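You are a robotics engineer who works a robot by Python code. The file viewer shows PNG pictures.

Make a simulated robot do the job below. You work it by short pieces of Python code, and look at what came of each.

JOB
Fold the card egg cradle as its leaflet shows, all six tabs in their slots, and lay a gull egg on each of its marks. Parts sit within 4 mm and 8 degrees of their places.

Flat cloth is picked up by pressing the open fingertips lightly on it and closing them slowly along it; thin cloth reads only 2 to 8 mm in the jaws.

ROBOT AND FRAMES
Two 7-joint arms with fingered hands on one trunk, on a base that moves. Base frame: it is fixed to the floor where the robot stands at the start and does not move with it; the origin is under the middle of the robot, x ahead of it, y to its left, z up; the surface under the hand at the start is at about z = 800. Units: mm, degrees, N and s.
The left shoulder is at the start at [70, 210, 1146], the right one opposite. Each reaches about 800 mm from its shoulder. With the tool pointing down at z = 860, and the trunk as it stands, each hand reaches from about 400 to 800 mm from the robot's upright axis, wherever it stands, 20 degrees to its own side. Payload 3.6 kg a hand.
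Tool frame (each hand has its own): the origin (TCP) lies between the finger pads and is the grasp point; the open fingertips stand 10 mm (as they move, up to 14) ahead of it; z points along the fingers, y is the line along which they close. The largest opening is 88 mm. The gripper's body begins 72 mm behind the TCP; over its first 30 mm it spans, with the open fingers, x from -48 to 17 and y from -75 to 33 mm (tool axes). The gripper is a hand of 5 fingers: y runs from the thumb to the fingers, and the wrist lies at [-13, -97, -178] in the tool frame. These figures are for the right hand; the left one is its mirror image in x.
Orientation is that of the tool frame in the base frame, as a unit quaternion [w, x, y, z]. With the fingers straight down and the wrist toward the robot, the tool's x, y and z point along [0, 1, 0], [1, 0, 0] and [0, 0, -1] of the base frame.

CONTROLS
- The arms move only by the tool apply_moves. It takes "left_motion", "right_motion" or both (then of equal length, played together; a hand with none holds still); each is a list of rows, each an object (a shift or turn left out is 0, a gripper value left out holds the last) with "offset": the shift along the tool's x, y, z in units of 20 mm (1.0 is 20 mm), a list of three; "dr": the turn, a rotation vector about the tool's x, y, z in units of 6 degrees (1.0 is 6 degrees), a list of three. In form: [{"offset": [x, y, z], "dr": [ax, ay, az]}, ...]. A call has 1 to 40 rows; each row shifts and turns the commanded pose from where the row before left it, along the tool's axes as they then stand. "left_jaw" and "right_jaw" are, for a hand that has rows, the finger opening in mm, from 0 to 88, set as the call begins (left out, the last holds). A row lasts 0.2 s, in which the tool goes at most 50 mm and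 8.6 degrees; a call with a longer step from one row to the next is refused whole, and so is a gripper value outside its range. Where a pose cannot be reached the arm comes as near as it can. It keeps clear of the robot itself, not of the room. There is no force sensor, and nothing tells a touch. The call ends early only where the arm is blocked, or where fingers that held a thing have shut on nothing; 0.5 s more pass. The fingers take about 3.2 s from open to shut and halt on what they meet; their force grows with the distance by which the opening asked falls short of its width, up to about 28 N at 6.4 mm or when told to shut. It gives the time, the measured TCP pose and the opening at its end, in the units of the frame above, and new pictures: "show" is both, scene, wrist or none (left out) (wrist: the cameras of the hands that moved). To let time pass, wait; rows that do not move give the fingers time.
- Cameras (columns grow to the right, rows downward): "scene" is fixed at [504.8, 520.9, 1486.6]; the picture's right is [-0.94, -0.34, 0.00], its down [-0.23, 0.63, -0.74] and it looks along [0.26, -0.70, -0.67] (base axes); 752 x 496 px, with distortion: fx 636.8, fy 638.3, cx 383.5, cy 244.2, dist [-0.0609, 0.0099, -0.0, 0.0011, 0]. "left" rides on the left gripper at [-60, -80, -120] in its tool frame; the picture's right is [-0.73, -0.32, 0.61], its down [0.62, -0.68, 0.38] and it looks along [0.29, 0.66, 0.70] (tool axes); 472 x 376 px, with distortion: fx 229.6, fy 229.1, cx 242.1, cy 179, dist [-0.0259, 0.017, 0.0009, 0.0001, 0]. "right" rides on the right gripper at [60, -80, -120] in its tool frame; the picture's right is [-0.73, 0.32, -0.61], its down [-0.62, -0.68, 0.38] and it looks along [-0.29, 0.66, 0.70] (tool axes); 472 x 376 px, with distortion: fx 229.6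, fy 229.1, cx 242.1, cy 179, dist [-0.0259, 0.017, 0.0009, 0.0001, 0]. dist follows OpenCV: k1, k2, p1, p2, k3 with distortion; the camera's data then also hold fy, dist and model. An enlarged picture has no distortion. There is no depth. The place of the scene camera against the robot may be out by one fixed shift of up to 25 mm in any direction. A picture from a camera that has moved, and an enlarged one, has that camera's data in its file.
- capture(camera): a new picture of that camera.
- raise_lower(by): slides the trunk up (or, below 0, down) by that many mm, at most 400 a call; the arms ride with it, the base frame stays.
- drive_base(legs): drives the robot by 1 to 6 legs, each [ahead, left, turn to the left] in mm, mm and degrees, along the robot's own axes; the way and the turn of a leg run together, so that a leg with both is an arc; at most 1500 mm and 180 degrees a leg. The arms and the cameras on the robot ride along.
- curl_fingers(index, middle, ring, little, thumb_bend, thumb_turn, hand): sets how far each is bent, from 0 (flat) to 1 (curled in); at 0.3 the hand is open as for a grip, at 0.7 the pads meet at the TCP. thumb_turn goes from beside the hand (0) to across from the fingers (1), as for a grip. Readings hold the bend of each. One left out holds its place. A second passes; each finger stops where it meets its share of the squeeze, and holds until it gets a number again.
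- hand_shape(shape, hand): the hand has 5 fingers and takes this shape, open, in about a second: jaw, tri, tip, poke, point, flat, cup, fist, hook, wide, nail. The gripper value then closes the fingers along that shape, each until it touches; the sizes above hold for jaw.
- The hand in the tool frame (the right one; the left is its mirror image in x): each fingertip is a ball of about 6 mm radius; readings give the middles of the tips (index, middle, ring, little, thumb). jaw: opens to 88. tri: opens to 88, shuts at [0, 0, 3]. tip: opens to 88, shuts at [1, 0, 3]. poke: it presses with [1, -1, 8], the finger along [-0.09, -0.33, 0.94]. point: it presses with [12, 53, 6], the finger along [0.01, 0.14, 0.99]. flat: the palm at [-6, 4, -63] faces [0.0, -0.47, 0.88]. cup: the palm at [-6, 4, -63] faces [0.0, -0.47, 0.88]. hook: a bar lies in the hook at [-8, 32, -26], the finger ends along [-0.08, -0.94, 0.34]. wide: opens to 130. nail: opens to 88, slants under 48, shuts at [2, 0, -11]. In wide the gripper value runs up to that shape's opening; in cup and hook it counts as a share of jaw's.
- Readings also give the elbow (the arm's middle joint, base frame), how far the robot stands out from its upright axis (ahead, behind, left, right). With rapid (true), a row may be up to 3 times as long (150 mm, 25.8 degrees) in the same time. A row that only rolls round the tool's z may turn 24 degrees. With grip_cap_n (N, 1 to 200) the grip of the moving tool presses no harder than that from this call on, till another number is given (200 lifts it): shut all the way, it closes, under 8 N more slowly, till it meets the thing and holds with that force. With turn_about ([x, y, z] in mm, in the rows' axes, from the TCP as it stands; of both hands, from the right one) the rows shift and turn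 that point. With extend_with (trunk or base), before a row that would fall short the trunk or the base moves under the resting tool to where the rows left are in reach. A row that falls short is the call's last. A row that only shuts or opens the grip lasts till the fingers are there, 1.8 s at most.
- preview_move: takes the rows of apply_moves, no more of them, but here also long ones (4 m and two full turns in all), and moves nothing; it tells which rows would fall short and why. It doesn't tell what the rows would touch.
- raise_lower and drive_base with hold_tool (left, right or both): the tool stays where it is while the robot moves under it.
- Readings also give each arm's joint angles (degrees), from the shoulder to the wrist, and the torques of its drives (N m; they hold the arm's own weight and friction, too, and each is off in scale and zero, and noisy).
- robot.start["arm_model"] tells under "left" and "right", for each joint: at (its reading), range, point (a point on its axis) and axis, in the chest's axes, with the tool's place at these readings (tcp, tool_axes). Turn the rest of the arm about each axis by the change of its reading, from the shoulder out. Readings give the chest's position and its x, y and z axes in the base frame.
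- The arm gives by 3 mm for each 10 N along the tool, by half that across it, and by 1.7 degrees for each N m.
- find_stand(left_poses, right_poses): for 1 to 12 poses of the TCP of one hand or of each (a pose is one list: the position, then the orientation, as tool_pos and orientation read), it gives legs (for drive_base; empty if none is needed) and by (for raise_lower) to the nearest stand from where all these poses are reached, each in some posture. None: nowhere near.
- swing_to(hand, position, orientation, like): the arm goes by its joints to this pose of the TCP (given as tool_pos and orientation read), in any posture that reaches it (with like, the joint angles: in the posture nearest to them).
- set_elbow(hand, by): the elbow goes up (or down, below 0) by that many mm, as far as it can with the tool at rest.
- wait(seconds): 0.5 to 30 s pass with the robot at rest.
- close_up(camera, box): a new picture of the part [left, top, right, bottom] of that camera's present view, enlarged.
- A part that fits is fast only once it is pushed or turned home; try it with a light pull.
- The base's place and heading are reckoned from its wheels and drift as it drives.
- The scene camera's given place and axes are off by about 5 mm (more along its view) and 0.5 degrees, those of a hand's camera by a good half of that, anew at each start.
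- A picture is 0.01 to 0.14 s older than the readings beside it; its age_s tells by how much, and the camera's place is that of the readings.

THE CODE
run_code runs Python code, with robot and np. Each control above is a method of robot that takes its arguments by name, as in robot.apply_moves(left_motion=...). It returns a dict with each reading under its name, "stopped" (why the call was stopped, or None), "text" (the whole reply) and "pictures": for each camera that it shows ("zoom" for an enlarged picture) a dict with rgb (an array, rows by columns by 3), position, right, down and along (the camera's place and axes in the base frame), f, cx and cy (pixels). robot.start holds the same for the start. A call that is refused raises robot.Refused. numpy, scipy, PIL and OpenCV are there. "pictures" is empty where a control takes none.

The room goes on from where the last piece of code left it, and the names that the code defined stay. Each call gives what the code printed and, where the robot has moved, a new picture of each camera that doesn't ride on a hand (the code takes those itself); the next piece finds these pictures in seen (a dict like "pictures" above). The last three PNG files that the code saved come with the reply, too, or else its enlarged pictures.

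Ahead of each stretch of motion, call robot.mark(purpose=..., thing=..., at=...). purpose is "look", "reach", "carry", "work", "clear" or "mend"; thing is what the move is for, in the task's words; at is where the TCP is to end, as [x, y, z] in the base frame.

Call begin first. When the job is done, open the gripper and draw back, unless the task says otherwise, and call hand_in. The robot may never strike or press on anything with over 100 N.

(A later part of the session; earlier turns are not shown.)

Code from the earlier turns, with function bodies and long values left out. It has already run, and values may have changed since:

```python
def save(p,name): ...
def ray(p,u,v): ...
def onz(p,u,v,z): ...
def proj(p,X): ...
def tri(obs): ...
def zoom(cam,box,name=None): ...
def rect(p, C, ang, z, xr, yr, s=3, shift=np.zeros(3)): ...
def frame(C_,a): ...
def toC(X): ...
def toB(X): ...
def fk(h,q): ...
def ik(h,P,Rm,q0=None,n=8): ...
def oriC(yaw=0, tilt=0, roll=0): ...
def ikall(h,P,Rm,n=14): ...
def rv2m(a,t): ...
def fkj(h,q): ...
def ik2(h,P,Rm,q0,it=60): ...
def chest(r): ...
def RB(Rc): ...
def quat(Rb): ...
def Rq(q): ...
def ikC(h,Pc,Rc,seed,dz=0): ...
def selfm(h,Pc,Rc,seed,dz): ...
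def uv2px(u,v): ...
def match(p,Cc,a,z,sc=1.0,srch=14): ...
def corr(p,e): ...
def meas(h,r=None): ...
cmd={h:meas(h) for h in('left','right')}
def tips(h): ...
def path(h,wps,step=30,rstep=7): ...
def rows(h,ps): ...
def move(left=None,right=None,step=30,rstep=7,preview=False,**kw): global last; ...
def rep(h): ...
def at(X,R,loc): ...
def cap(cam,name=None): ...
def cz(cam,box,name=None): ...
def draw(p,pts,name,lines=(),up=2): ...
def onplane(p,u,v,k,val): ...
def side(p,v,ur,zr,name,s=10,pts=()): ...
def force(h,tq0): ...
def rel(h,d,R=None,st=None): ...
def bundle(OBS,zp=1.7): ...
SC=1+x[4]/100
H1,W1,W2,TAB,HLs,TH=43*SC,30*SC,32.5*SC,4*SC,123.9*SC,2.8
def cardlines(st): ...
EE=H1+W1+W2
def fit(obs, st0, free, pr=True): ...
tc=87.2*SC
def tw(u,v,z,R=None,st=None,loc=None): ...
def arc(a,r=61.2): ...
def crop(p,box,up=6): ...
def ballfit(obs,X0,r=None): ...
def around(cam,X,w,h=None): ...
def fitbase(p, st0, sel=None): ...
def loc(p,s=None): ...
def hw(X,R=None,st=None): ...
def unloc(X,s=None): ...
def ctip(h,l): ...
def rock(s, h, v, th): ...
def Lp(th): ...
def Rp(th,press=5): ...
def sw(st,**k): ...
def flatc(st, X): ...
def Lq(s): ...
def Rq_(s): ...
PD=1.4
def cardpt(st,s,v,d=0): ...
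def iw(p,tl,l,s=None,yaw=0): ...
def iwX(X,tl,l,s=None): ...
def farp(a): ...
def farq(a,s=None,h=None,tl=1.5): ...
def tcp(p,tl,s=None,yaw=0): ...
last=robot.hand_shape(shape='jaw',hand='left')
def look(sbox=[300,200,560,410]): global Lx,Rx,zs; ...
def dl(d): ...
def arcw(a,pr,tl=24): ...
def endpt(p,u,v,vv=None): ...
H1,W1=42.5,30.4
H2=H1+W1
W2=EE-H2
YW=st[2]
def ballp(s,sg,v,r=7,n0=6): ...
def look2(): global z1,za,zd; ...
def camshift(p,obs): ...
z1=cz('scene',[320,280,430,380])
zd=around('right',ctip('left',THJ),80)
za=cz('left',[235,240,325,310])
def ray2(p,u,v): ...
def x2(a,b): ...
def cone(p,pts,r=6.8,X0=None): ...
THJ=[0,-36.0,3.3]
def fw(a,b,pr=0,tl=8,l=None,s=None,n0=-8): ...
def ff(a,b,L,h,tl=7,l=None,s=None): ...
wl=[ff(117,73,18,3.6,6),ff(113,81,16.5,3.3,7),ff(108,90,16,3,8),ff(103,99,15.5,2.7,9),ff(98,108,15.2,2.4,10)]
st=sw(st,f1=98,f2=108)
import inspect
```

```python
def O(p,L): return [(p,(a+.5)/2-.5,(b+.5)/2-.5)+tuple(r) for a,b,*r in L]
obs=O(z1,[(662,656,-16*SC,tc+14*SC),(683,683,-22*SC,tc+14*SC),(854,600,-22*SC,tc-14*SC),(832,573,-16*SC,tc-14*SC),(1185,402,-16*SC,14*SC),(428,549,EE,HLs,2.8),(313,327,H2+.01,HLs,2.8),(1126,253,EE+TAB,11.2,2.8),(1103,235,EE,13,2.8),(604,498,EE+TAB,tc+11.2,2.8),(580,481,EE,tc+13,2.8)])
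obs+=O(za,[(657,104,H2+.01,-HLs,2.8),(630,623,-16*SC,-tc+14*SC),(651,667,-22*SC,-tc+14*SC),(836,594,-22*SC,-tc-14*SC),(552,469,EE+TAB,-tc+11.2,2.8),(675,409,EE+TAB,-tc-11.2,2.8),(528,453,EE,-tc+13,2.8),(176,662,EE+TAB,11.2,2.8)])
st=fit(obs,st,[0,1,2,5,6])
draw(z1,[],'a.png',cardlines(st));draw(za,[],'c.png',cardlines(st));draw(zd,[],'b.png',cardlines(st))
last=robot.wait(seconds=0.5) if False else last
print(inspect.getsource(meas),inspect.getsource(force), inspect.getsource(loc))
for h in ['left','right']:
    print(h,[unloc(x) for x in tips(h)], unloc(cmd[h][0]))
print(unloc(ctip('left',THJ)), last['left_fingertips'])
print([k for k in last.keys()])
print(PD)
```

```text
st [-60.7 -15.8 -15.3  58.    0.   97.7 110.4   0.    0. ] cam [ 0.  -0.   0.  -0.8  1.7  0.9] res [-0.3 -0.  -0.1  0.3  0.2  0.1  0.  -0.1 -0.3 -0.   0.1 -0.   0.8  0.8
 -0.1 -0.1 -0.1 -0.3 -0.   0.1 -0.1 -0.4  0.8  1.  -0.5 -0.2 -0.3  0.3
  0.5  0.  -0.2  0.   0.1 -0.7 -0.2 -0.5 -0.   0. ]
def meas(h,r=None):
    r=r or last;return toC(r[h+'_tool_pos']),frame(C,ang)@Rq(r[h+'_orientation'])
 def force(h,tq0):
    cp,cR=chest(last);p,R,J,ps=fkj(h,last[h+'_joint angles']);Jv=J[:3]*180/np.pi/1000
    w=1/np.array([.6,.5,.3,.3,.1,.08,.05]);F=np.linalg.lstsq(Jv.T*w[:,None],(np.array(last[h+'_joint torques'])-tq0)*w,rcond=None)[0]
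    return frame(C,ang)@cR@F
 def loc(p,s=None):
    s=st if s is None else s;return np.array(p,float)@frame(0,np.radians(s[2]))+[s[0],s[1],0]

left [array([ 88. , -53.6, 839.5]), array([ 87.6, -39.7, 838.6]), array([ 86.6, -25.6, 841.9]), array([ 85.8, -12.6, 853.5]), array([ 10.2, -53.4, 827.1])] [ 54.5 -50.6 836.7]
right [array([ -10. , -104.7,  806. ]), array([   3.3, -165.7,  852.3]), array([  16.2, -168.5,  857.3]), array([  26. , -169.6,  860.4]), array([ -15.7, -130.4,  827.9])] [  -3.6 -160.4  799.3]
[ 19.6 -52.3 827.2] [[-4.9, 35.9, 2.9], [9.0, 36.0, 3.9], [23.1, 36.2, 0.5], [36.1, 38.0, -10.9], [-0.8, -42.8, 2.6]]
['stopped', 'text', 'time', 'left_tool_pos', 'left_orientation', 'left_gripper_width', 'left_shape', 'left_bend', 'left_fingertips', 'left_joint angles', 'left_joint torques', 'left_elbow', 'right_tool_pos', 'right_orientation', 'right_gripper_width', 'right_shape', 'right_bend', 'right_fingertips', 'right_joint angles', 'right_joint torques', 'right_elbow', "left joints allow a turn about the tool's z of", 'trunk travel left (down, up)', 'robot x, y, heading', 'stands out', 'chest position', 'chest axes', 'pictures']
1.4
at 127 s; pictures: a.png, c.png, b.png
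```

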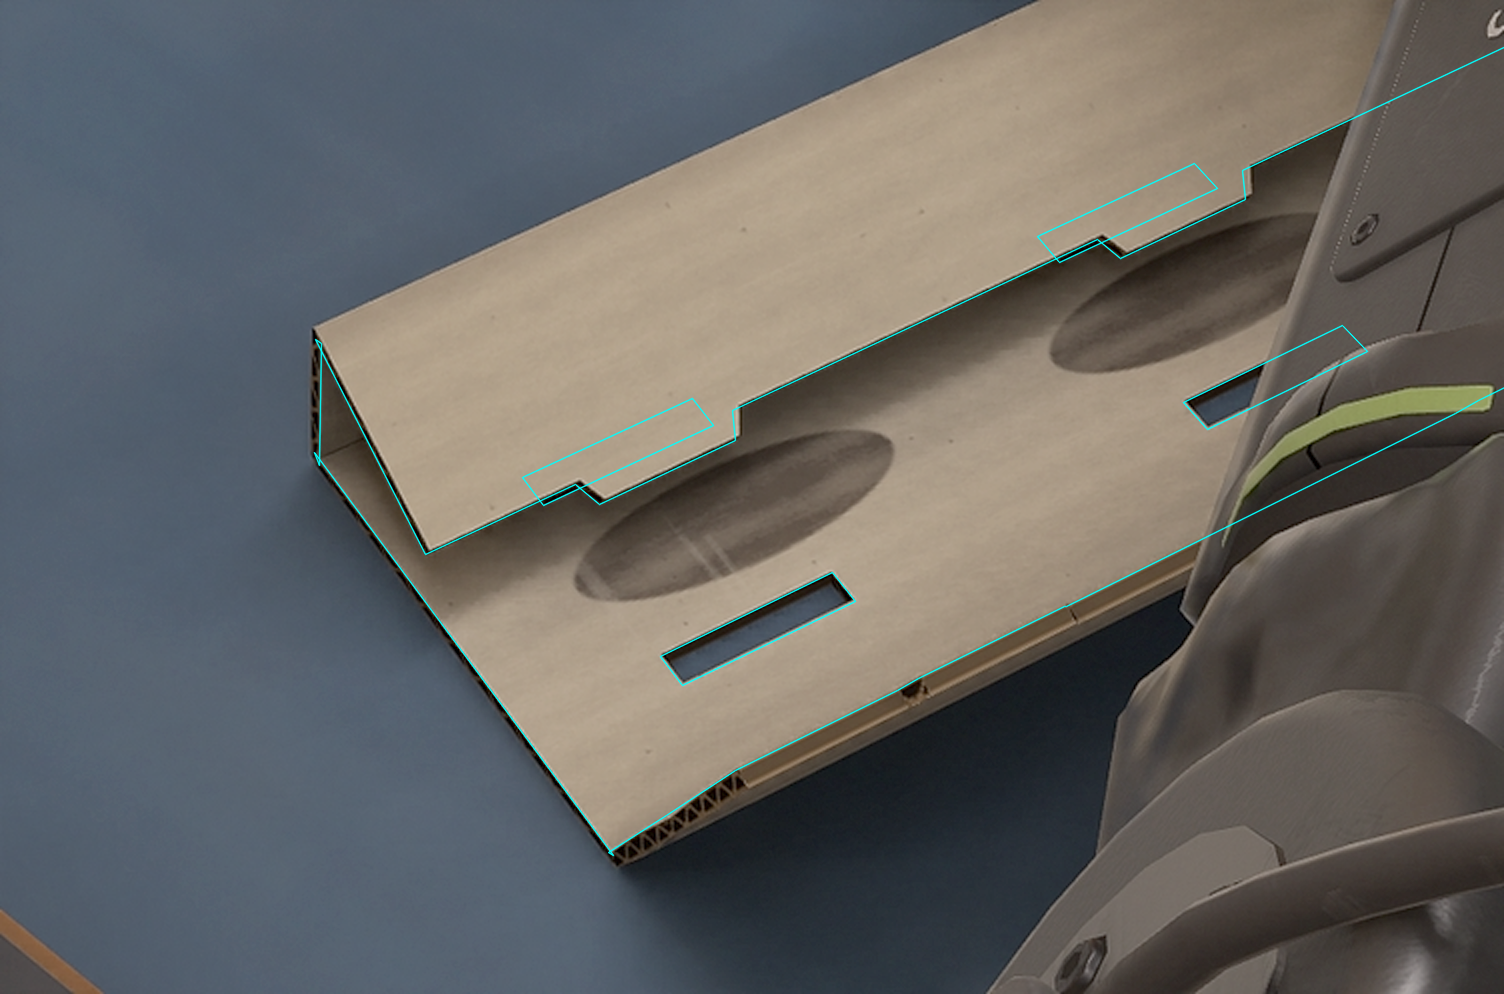

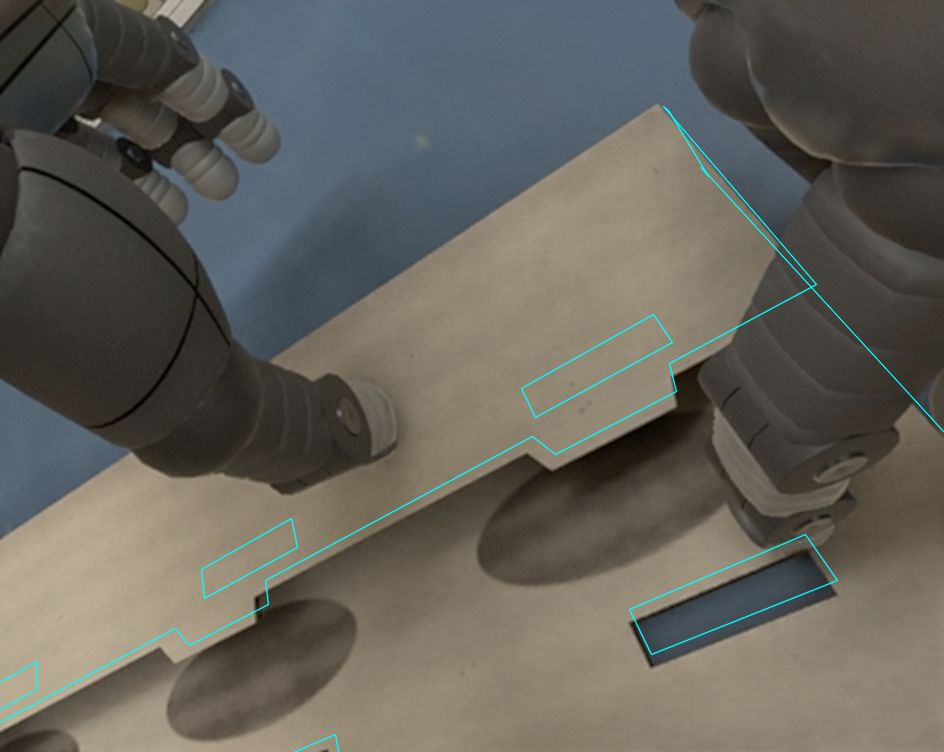

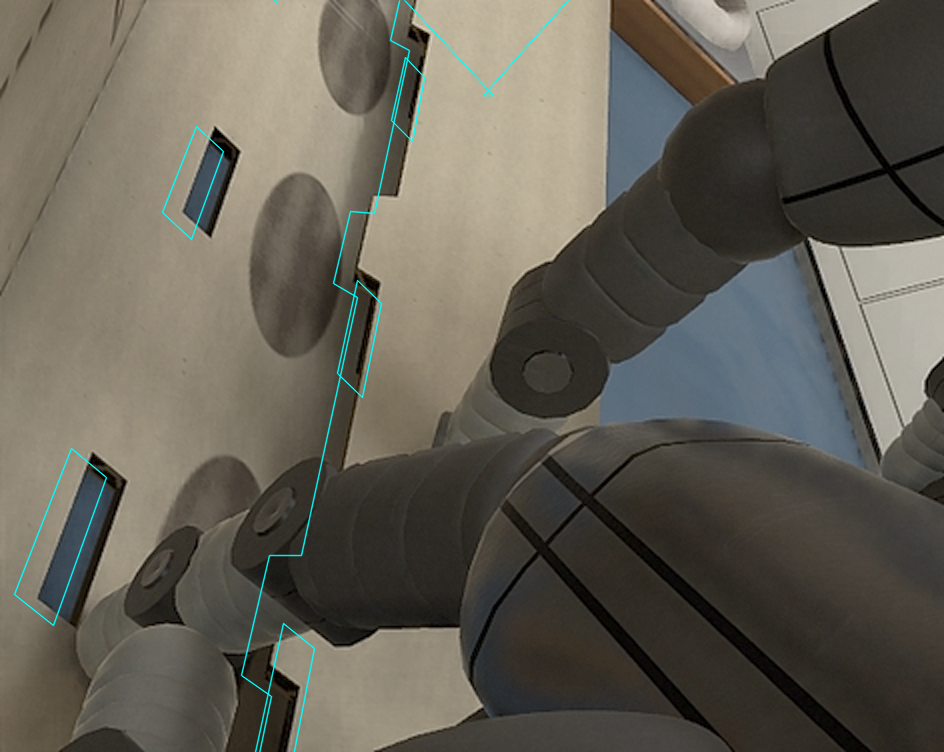

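```python
YW=st[2]
def TJ(w): return [0,-(w/2+6),3.6]
w1=iw([24,-52.3,824.5],10,TJ(40),2.0)
print(unloc(w1[0]),unloc(cmd['left'][0]))
robot.mark(purpose='work',thing='far flap of the egg cradle',at=toB(w1[0]).tolist())
move(left=[w1],left_jaw=40)
def ltips(h): print(h,np.array([unloc(x) for x in tips(h)]).tolist().__repr__() if False else [unloc(x).round(1).tolist() for x in tips(h)])
ltips('left');look2()
```

```text
[ 49.  -52.3 832.6] [ 54.5 -50.6 836.7]
left P [-28.1 -80.6 833.3] err [-0.9 -1.5  0.7] [0.2 0.2 0.1] w 34.6 
   idx [-12.4 -90.1 835.4] thumb [-49.3 -74.  828.1] local [-5.0, 17.8, 0.9] [0.8, -22.7, 1.4] 
   tq [11.42, 0.23, 3.31, 2.34, -1.3, 0.45, 0.03] q [28.4, 19.7, -68.3, 97.5, -5.7, -62.9, 60.1]
left [[66.2, -59.0, 835.4], [69.7, -44.8, 834.7], [73.8, -30.5, 837.3], [74.3, -18.1, 848.5], [26.3, -53.2, 828.1]]
at 129 s; pictures: scene, a.png, b.png, c.png
```

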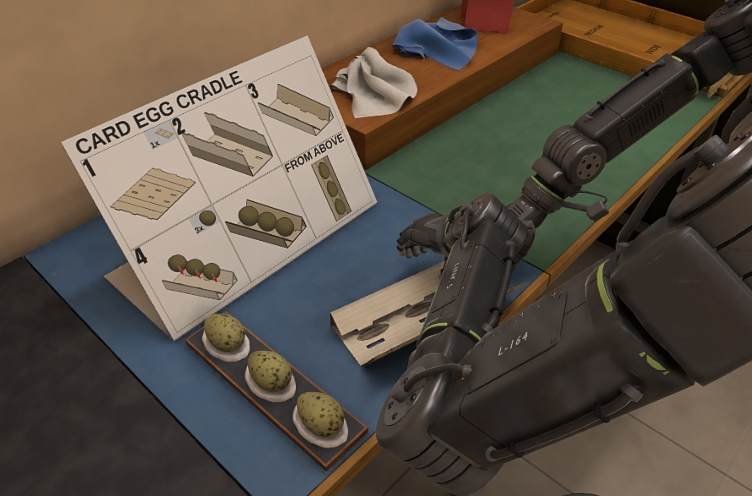

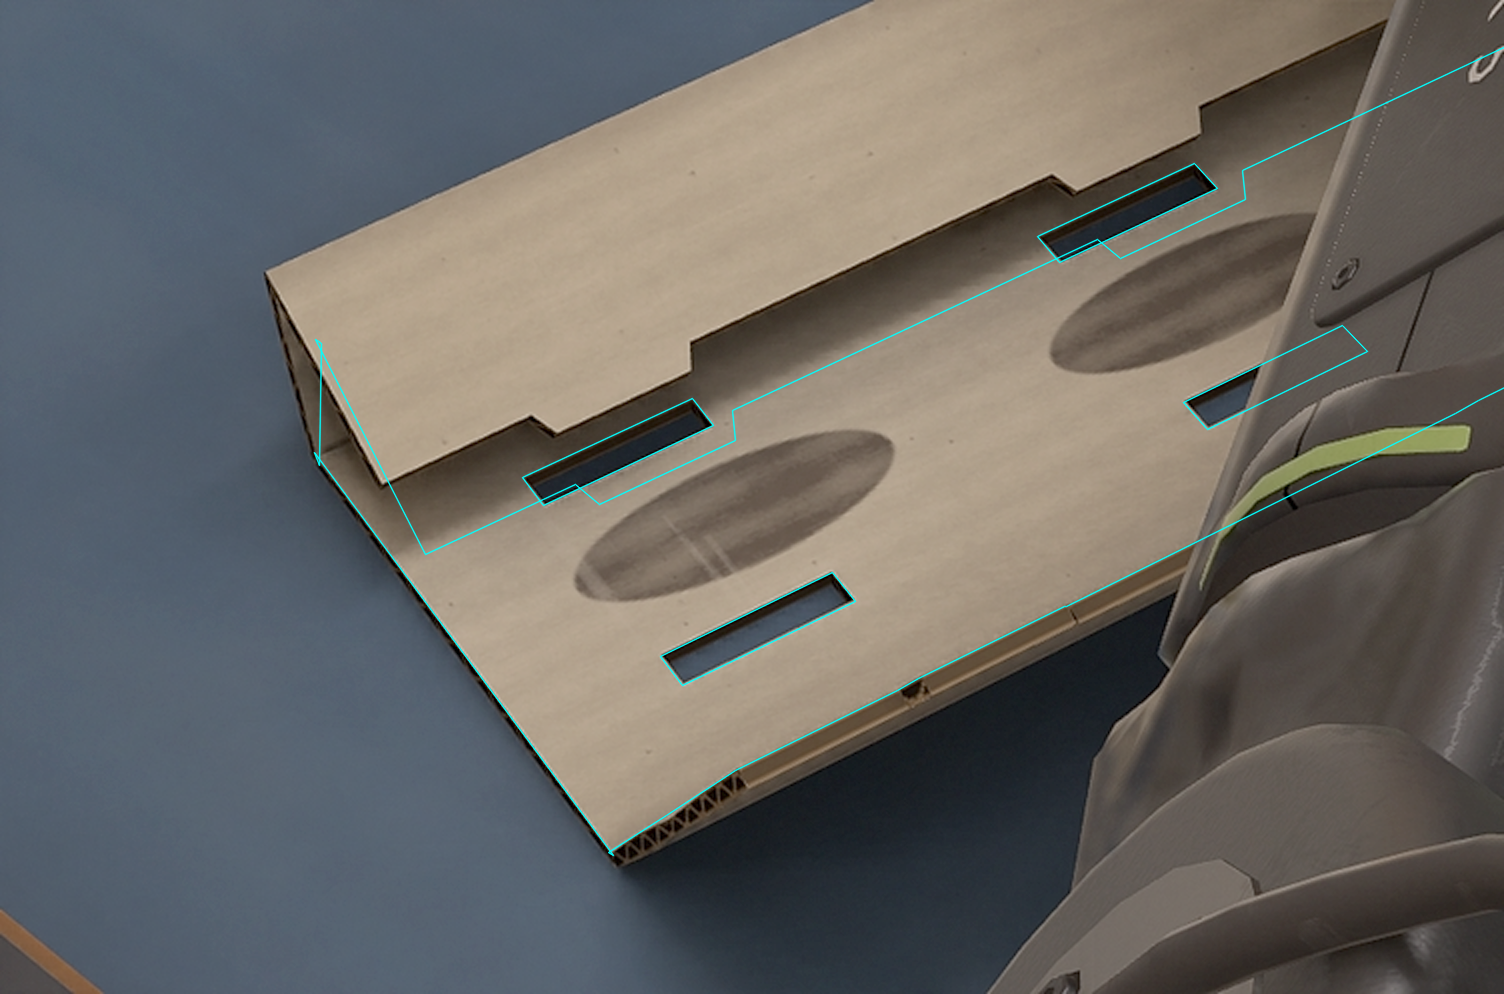

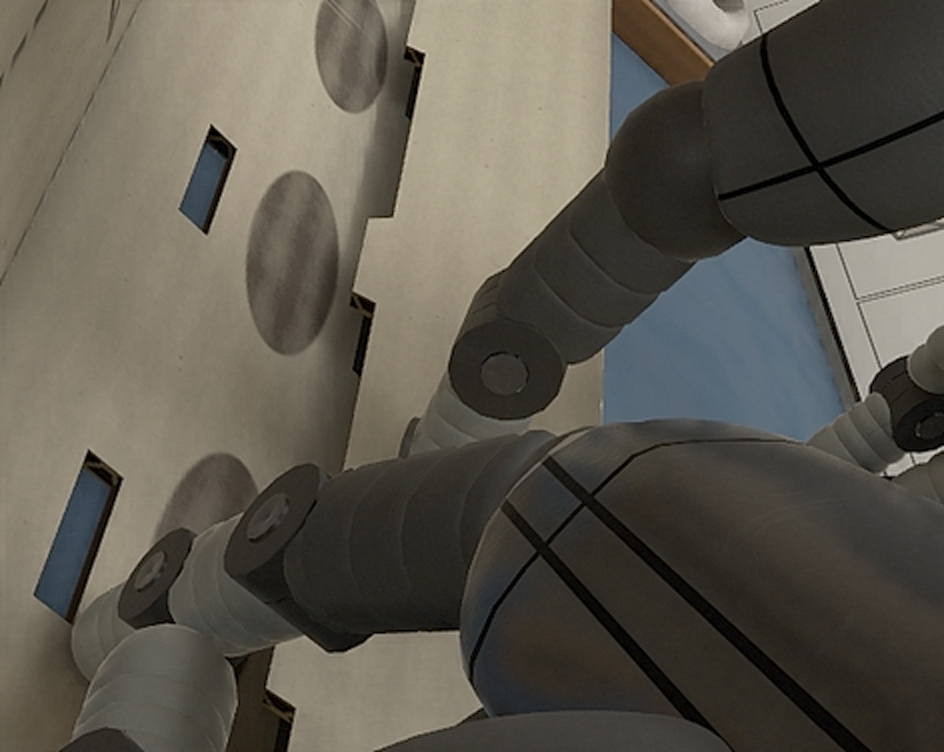

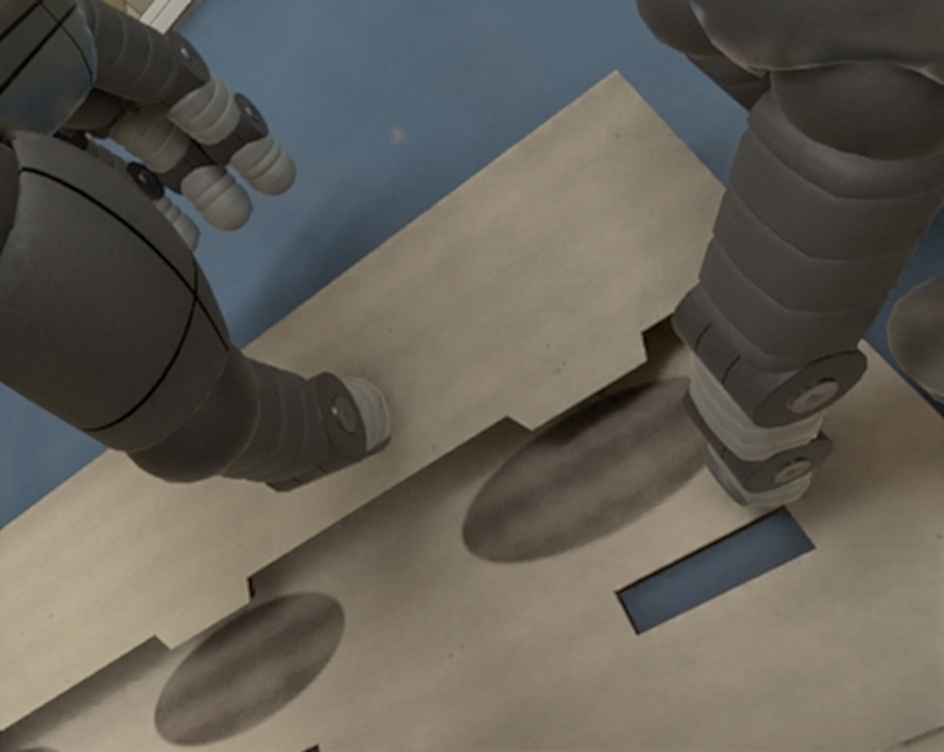

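```python
obs=O(z1,[(662,656,-16*SC,tc+14*SC),(683,683,-22*SC,tc+14*SC),(854,600,-22*SC,tc-14*SC),(1185,402,-16*SC,14*SC),(384,483,EE,HLs,2.8),(265,271,H2+.01,HLs,2.8),(1078,192,EE+TAB,11.2,2.8),(1053,175,EE,13,2.8),(556,433,EE+TAB,tc+11.2,2.8),(532,415,EE,tc+13,2.8)])
obs+=O(za,[(616,70,H2+.01,-HLs,2.8),(615,592,-16*SC,-tc+14*SC),(637,634,-22*SC,-tc+14*SC),(816,547,-22*SC,-tc-14*SC),(530,429,EE+TAB,-tc+11.2,2.8),(646,360,EE+TAB,-tc-11.2,2.8),(507,417,EE,-tc+13,2.8),(170,648,EE+TAB,11.2,2.8)])
st=fit(obs,st,[0,1,2,5,6])
r=robot.capture(camera='left');print(r.keys()); print(r['text'][:1500])
```

```text
st [-56.9 -15.9 -15.   58.    0.   85.4 115.4   0.    0. ] cam [ 0.  -0.   0.1 -3.   2.9 -8.7] res [-2.6 -1.9 -2.4 -1.6 -2.3 -1.9 -3.  -2.1  1.4  1.6  1.9  2.9  1.7  0.7
  1.8  0.6  1.9  1.4  1.7  1.3 -0.9  2.7  2.2  1.1  2.5  1.2  1.1  1.6
 -1.8 -1.6 -2.5 -1.7 -1.7 -2.5 -0.4 -1.8]
dict_keys(['stopped', 'text', 'taken', 'pictures'])
taken
at 129 s; pictures: none, as the robot has not moved
```

```python
st0=np.array([-60.7,-15.8,-15.3,58,0,75,130,0,0.])
s_=fit(obs,st0,[5,6])
s_=fit(obs[:10],st0,[5,6])
s_=fit(obs[10:],st0,[5,6])
print(W1,W2,H1)
```

```text
st [-60.7 -15.8 -15.3  58.    0.   83.4 116.5   0.    0. ] cam [ 1.3 -0.1  0.6  0.8  1.3 -9.5] res [-1.5 -0.8 -1.3 -0.5 -1.  -0.7 -1.5 -0.8  2.1  1.7  2.7  3.   2.9  1.1
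  3.   1.   2.7  1.5  2.5  1.4 -0.8  2.8  2.5  1.7  2.6  1.8  1.4  2.5
 -2.1 -2.  -2.8 -2.  -1.9 -2.9 -0.4 -3.2]
st [-60.7 -15.8 -15.3  58.    0.   70.  134.2   0.    0. ] cam [-0. -0.  0.] res [-0.3 -0.1 -0.1  0.3  0.2  0.1 -0.2 -0.  -0.3  0.   0.8  0.6 -0.4 -0.1
 -0.2 -0.3  0.   0.  -0.  -0.2]
st [-60.7 -15.8 -15.3  58.    0.   95.2 117.5   0.    0. ] cam [-0.1  0.6 -0.5] res [ 0.8  0.7 -0.5 -0.2 -0.2  0.3  0.3 -0.  -0.   0.  -0.1 -0.3 -0.2 -0.8
 -0.1  0.2]
30.4 34.421428328993215 42.5
at 129 s; pictures: none, as the robot has not moved
```

```python
st=sw(st0,f1=95.2,f2=117.5)
last=robot.wait(seconds=0.5);rep('left');ltips('left');print(last['left_bend'])
look2()
```

```text
left P [-26.  -80.5 832.7] err [ 1.2 -1.3  0.1] [0.1 0.1 0.1] w 43.2 
   idx [ -1.6 -91.7 835.2] thumb [-54.8 -72.6 825.4] local [-4.4, 26.5, 2.1] [0.0, -30.6, 2.1] 
   tq [10.5, 0.1, 2.9, 2.67, -0.76, 0.14, -0.01] q [28.4, 19.7, -68.3, 97.4, -6.0, -62.6, 60.3]
left [[77.0, -57.6, 835.2], [76.5, -44.0, 833.1], [75.9, -29.8, 836.7], [76.3, -17.3, 847.9], [20.7, -53.3, 825.4]]
[0.52, 0.51, 0.52, 0.52, 0.49, 1.0]
at 130 s; pictures: scene, a.png, b.png, c.png
```

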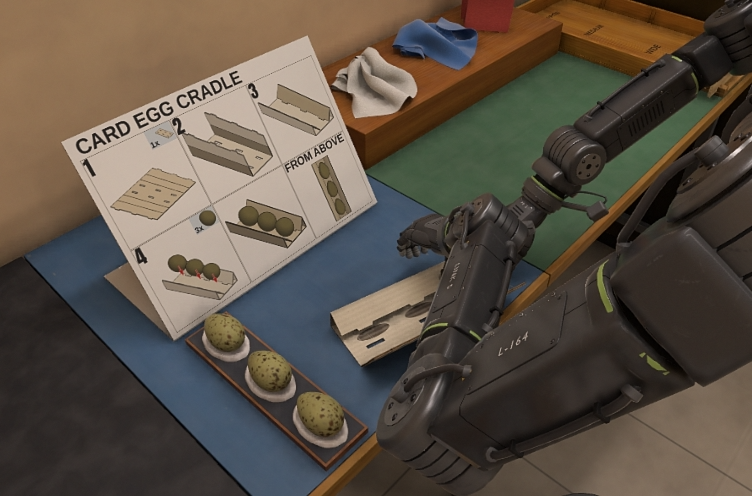

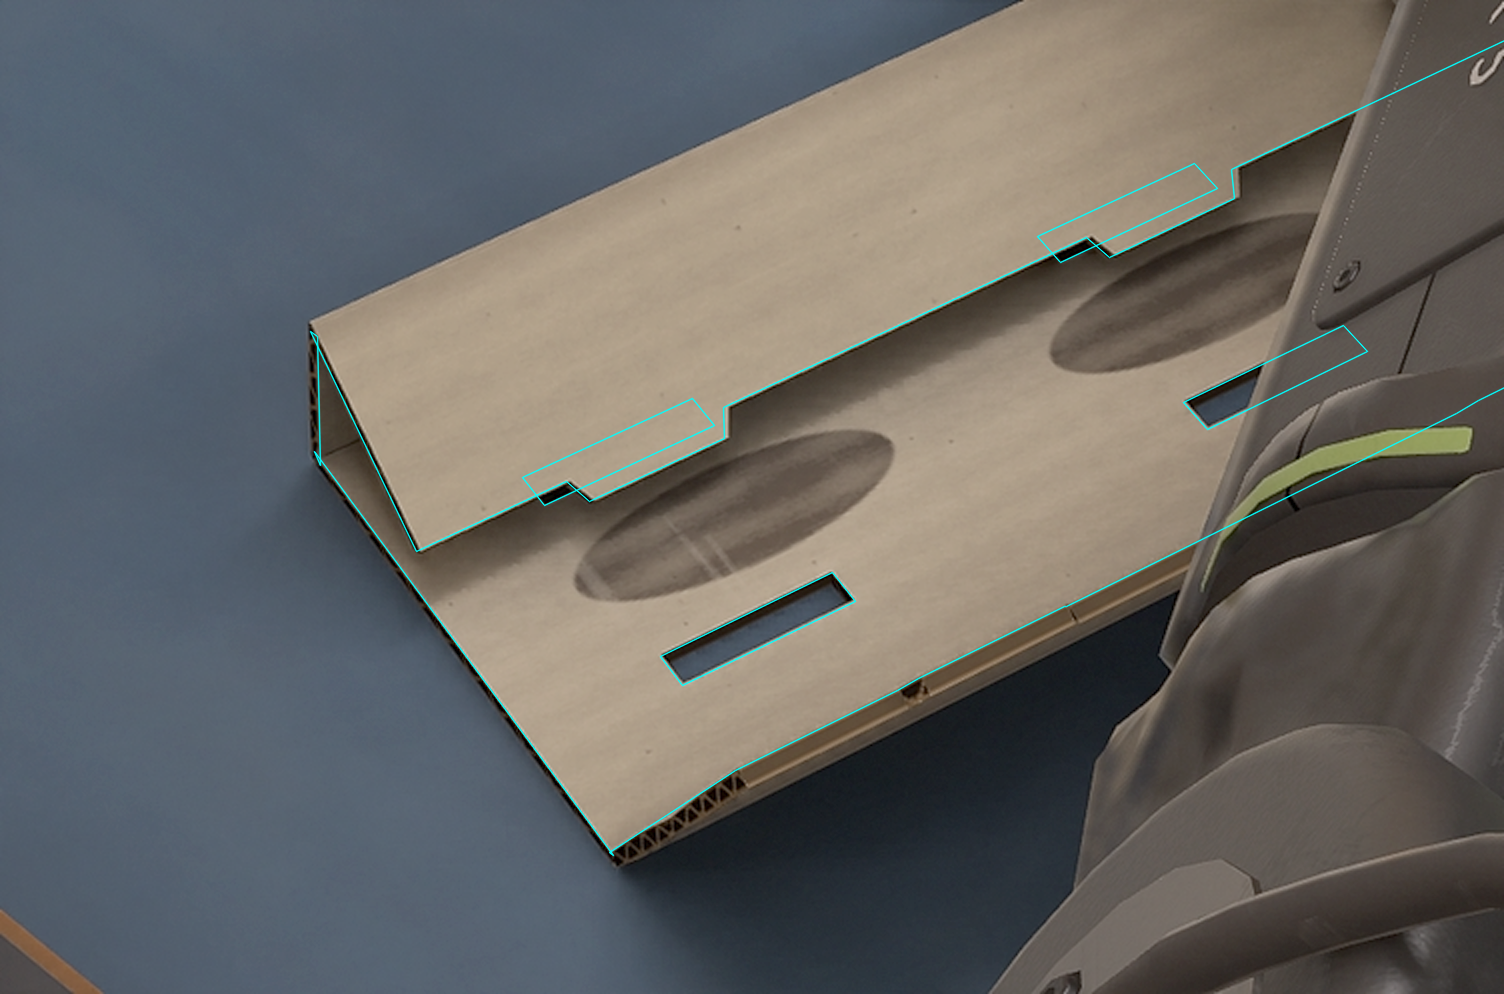

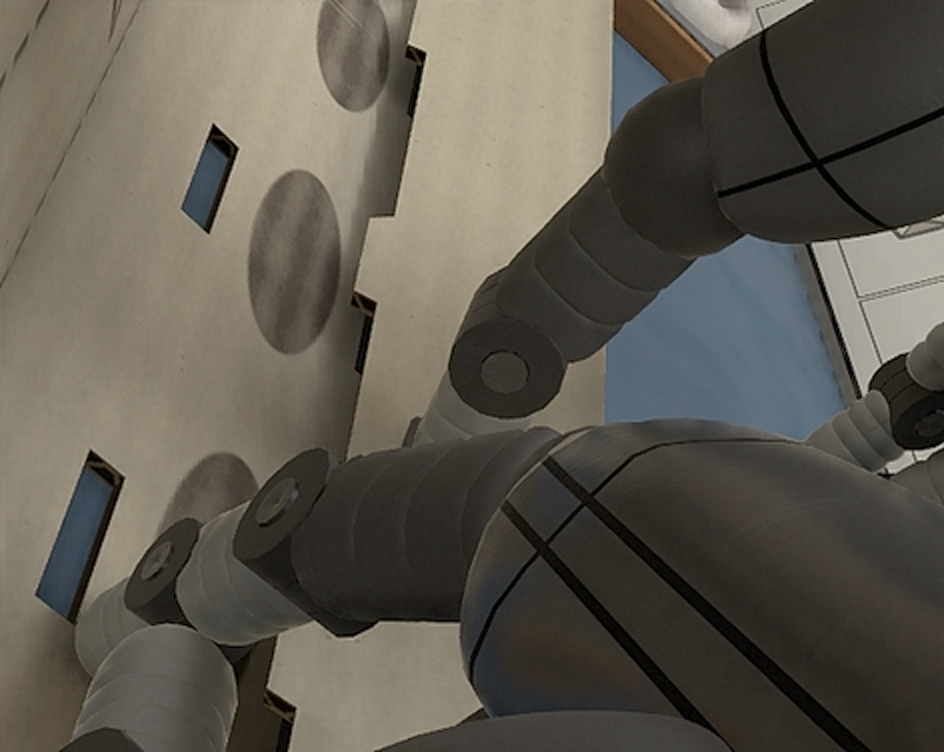

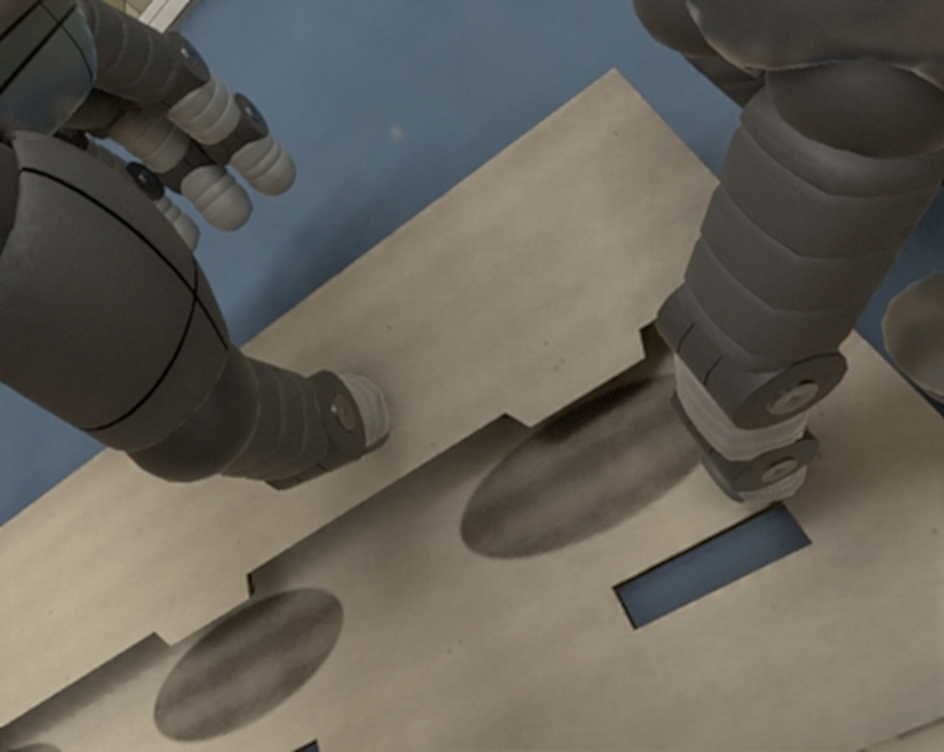

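```python
w1=iw([29,-52.3,819],10,TJ(40),1.5)
robot.mark(purpose='work',thing='far flap of the egg cradle',at=toB(w1[0]).tolist())
move(left=[w1,w1,w1])
ltips('left');look2()
```

```text
left P [-21.6 -81.7 828.1] err [ 0.9 -1.2  1. ] [0.1 0.1 0.1] w 40.0 
   idx [  2.8 -92.9 830.6] thumb [-45.2 -75.8 822.1] local [-4.4, 26.5, 2.1] [-0.5, -25.0, 1.7] 
   tq [9.93, -0.29, 2.57, 2.31, -0.7, 0.11, 0.0] q [28.6, 19.0, -68.2, 95.2, -6.0, -61.1, 60.2]
left [[81.6, -57.6, 830.6], [81.1, -44.0, 828.5], [80.5, -29.8, 832.1], [81.0, -17.3, 843.3], [30.8, -53.8, 822.1]]
at 132 s; pictures: scene, a.png, b.png, c.png
```

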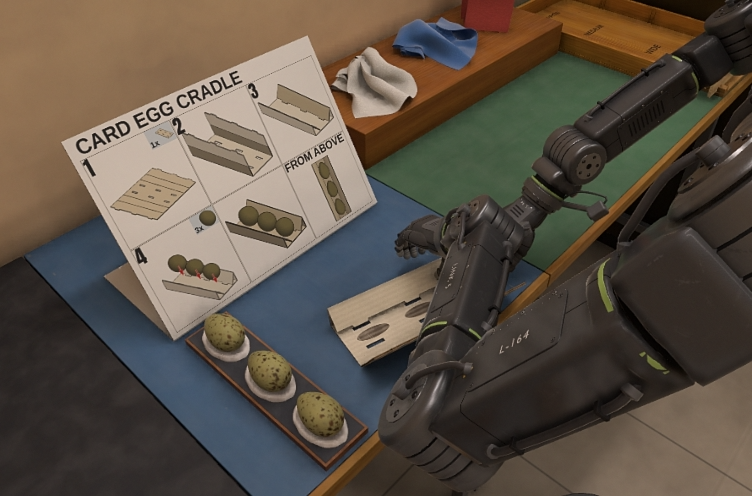

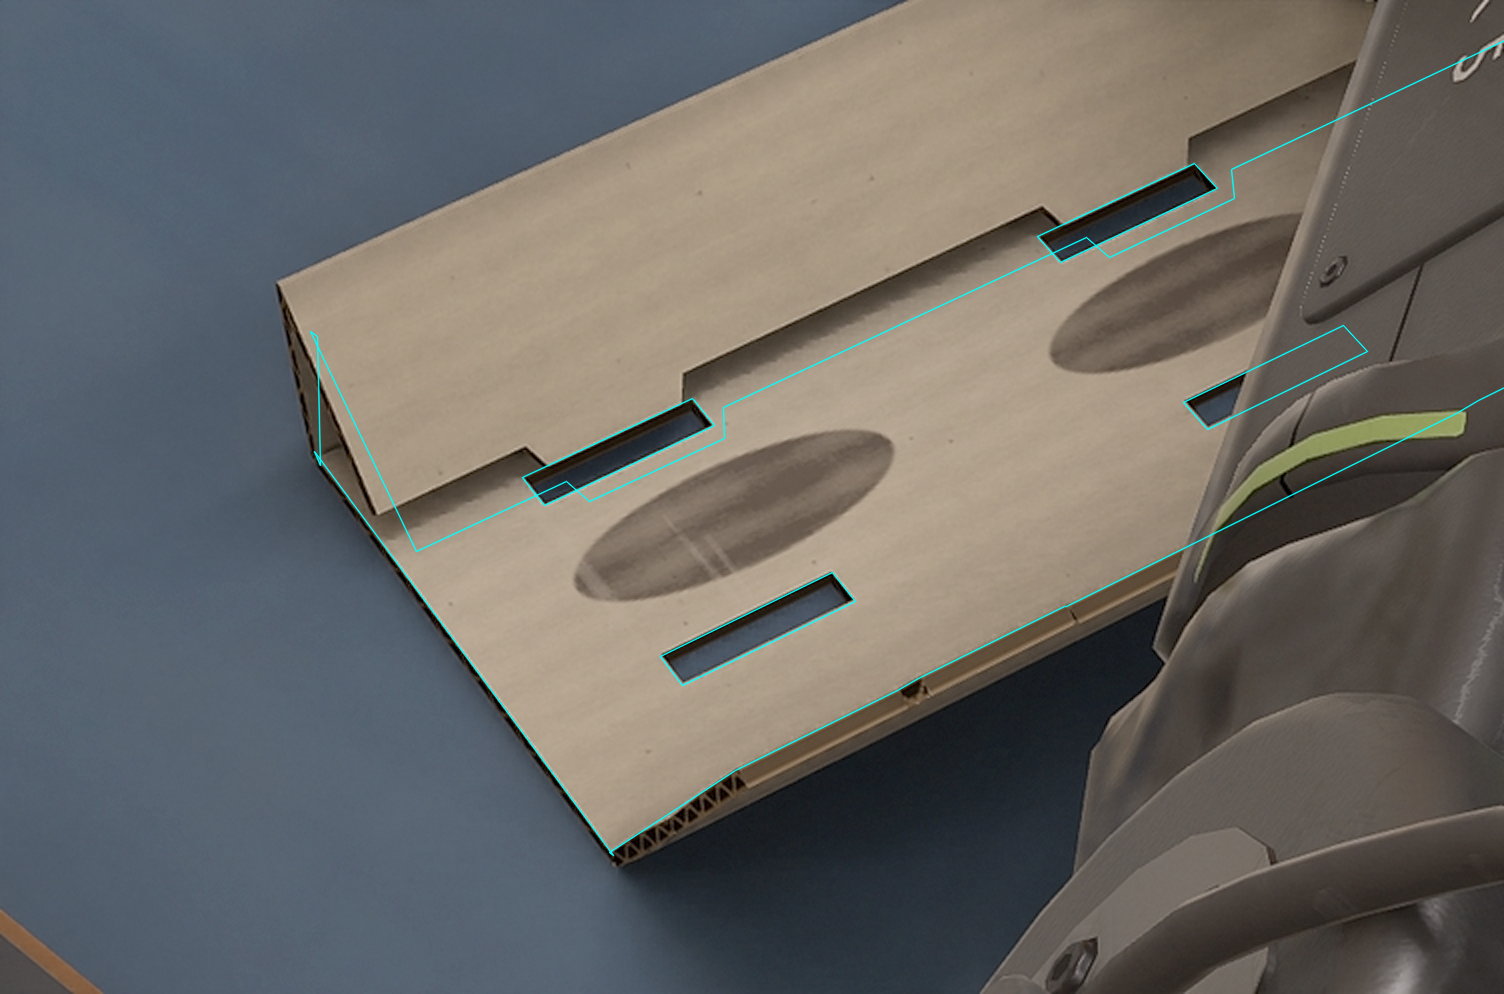

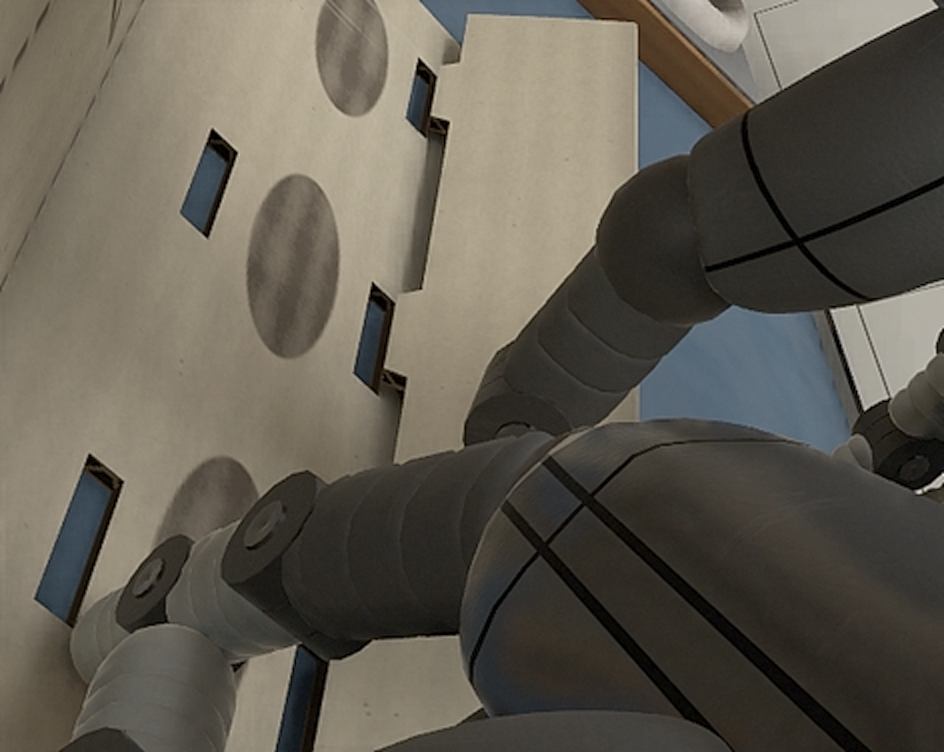

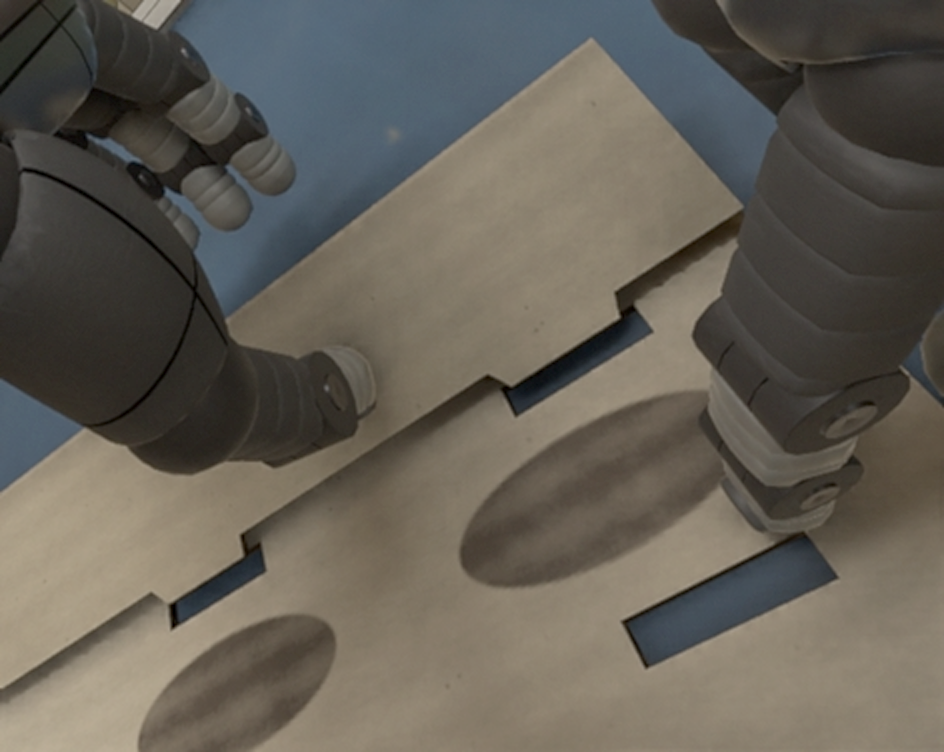

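```python
obs=O(z1,[(662,656,-16*SC,tc+14*SC),(683,683,-22*SC,tc+14*SC),(854,600,-22*SC,tc-14*SC),(1185,402,-16*SC,14*SC),(379,513,EE,HLs,2.8),(1062,224,EE+TAB,11.2,2.8),(1043,206,EE,13,2.8),(546,465,EE+TAB,tc+11.2,2.8),(526,447,EE,tc+13,2.8),(683,374,EE,tc-13,2.8),(283,289,H2+.01,HLs,2.8)])
obs2=O(za,[(589,41,H2+.01,-HLs,2.8),(622,622,-16*SC,-tc+14*SC),(645,668,-22*SC,-tc+14*SC),(838,576,-22*SC,-tc-14*SC),(510,386,EE+TAB,-tc+11.2,2.8),(621,316,EE+TAB,-tc-11.2,2.8),(489,375,EE,-tc+13,2.8),(168,604,EE+TAB,11.2,2.8)])
s_=fit(obs,st,[5,6]);s_=fit(obs2,st,[5,6]);st=fit(obs+obs2,st,[5,6])
for s in [st,sw(st,f1=90,f2=142),sw(st,f1=86,f2=142)]:
    print([unloc(cardpt(s,*a))[[0,2]] for a in [(EE+TAB,0,0),(EE+TAB,0,2.8),(EE,0,0),(H2+20,0,8.8)]])
```

```text
st [-60.7 -15.8 -15.3  58.    0.   77.8 146.    0.    0. ] cam [-0. -0.  0.] res [-0.3 -0.  -0.1  0.3  0.2  0.1 -0.2 -0.  -0.2  0.1  0.1  0.2 -0.1 -0.2
  0.3  0.1  0.  -0.3 -0.2 -0.2  0.3  0.2]
st [-60.7 -15.8 -15.3  58.    0.   76.2 144.2   0.    0. ] cam [-0.2  1.2 -1.1] res [ 1.2  0.4 -0.4 -0.4  0.1  0.1  0.3  0.2 -0.1  0.  -0.5  0.2 -0.5 -0.6
 -0.2  0. ]
st [-60.7 -15.8 -15.3  58.    0.   77.6 145.1   0.    0. ] cam [ 0.   0.  -0.  -0.4  1.3 -0.3] res [-0.3 -0.  -0.1  0.3  0.2  0.1 -0.3  0.  -0.1  0.1  0.3  0.1  0.  -0.3
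  0.4  0.1  0.1 -0.4 -0.1 -0.3  0.1  0.1  1.4  0.3 -0.6 -0.3 -0.2  0.3
  0.3  0.2  0.  -0.  -0.5  0.1 -0.4 -0.6 -0.  -0.1]
[array([ 21.7, 802.9]), array([ 19.8, 805. ]), array([ 24.7, 805.7]), array([ 29.3, 822. ])]
[array([ 19.9, 799.6]), array([ 17.7, 801.3]), array([ 22.4, 802.8]), array([ 24.4, 819.6])]
[array([ 19.9, 801.2]), array([ 17.8, 803. ]), array([ 22.6, 804.2]), array([ 25.7, 820.8])]
at 132 s; pictures: none, as the robot has not moved
```

```python
w0=iw([26,-52.3,818.2],10,TJ(40),1.6);w1=iw([24,-52.3,815.5],10,TJ(40),1.6)
robot.mark(purpose='work',thing='far flap tabs into their slots',at=toB(w1[0]).tolist())
move(left=[w0,w1,w1,w1])
ltips('left');look2()
```

```text
left P [-26.6 -80.5 826.2] err [ 0.7 -1.3  2.6] [ 0.1 -0.   0.1] w 40.8 
   idx [ -2.2 -91.7 828.7] thumb [-52.  -73.4 819.3] local [-4.4, 26.5, 2.1] [0.1, -27.2, 2.2] 
   tq [9.49, -0.11, 2.41, 2.18, -0.44, 0.07, -0.03] q [28.8, 19.8, -69.5, 96.0, -6.5, -61.4, 61.7]
left [[76.5, -57.7, 828.7], [76.0, -44.1, 826.6], [75.3, -29.9, 830.3], [75.8, -17.5, 841.5], [23.6, -53.3, 819.3]]
at 134 s; pictures: scene, a.png, b.png, c.png
```

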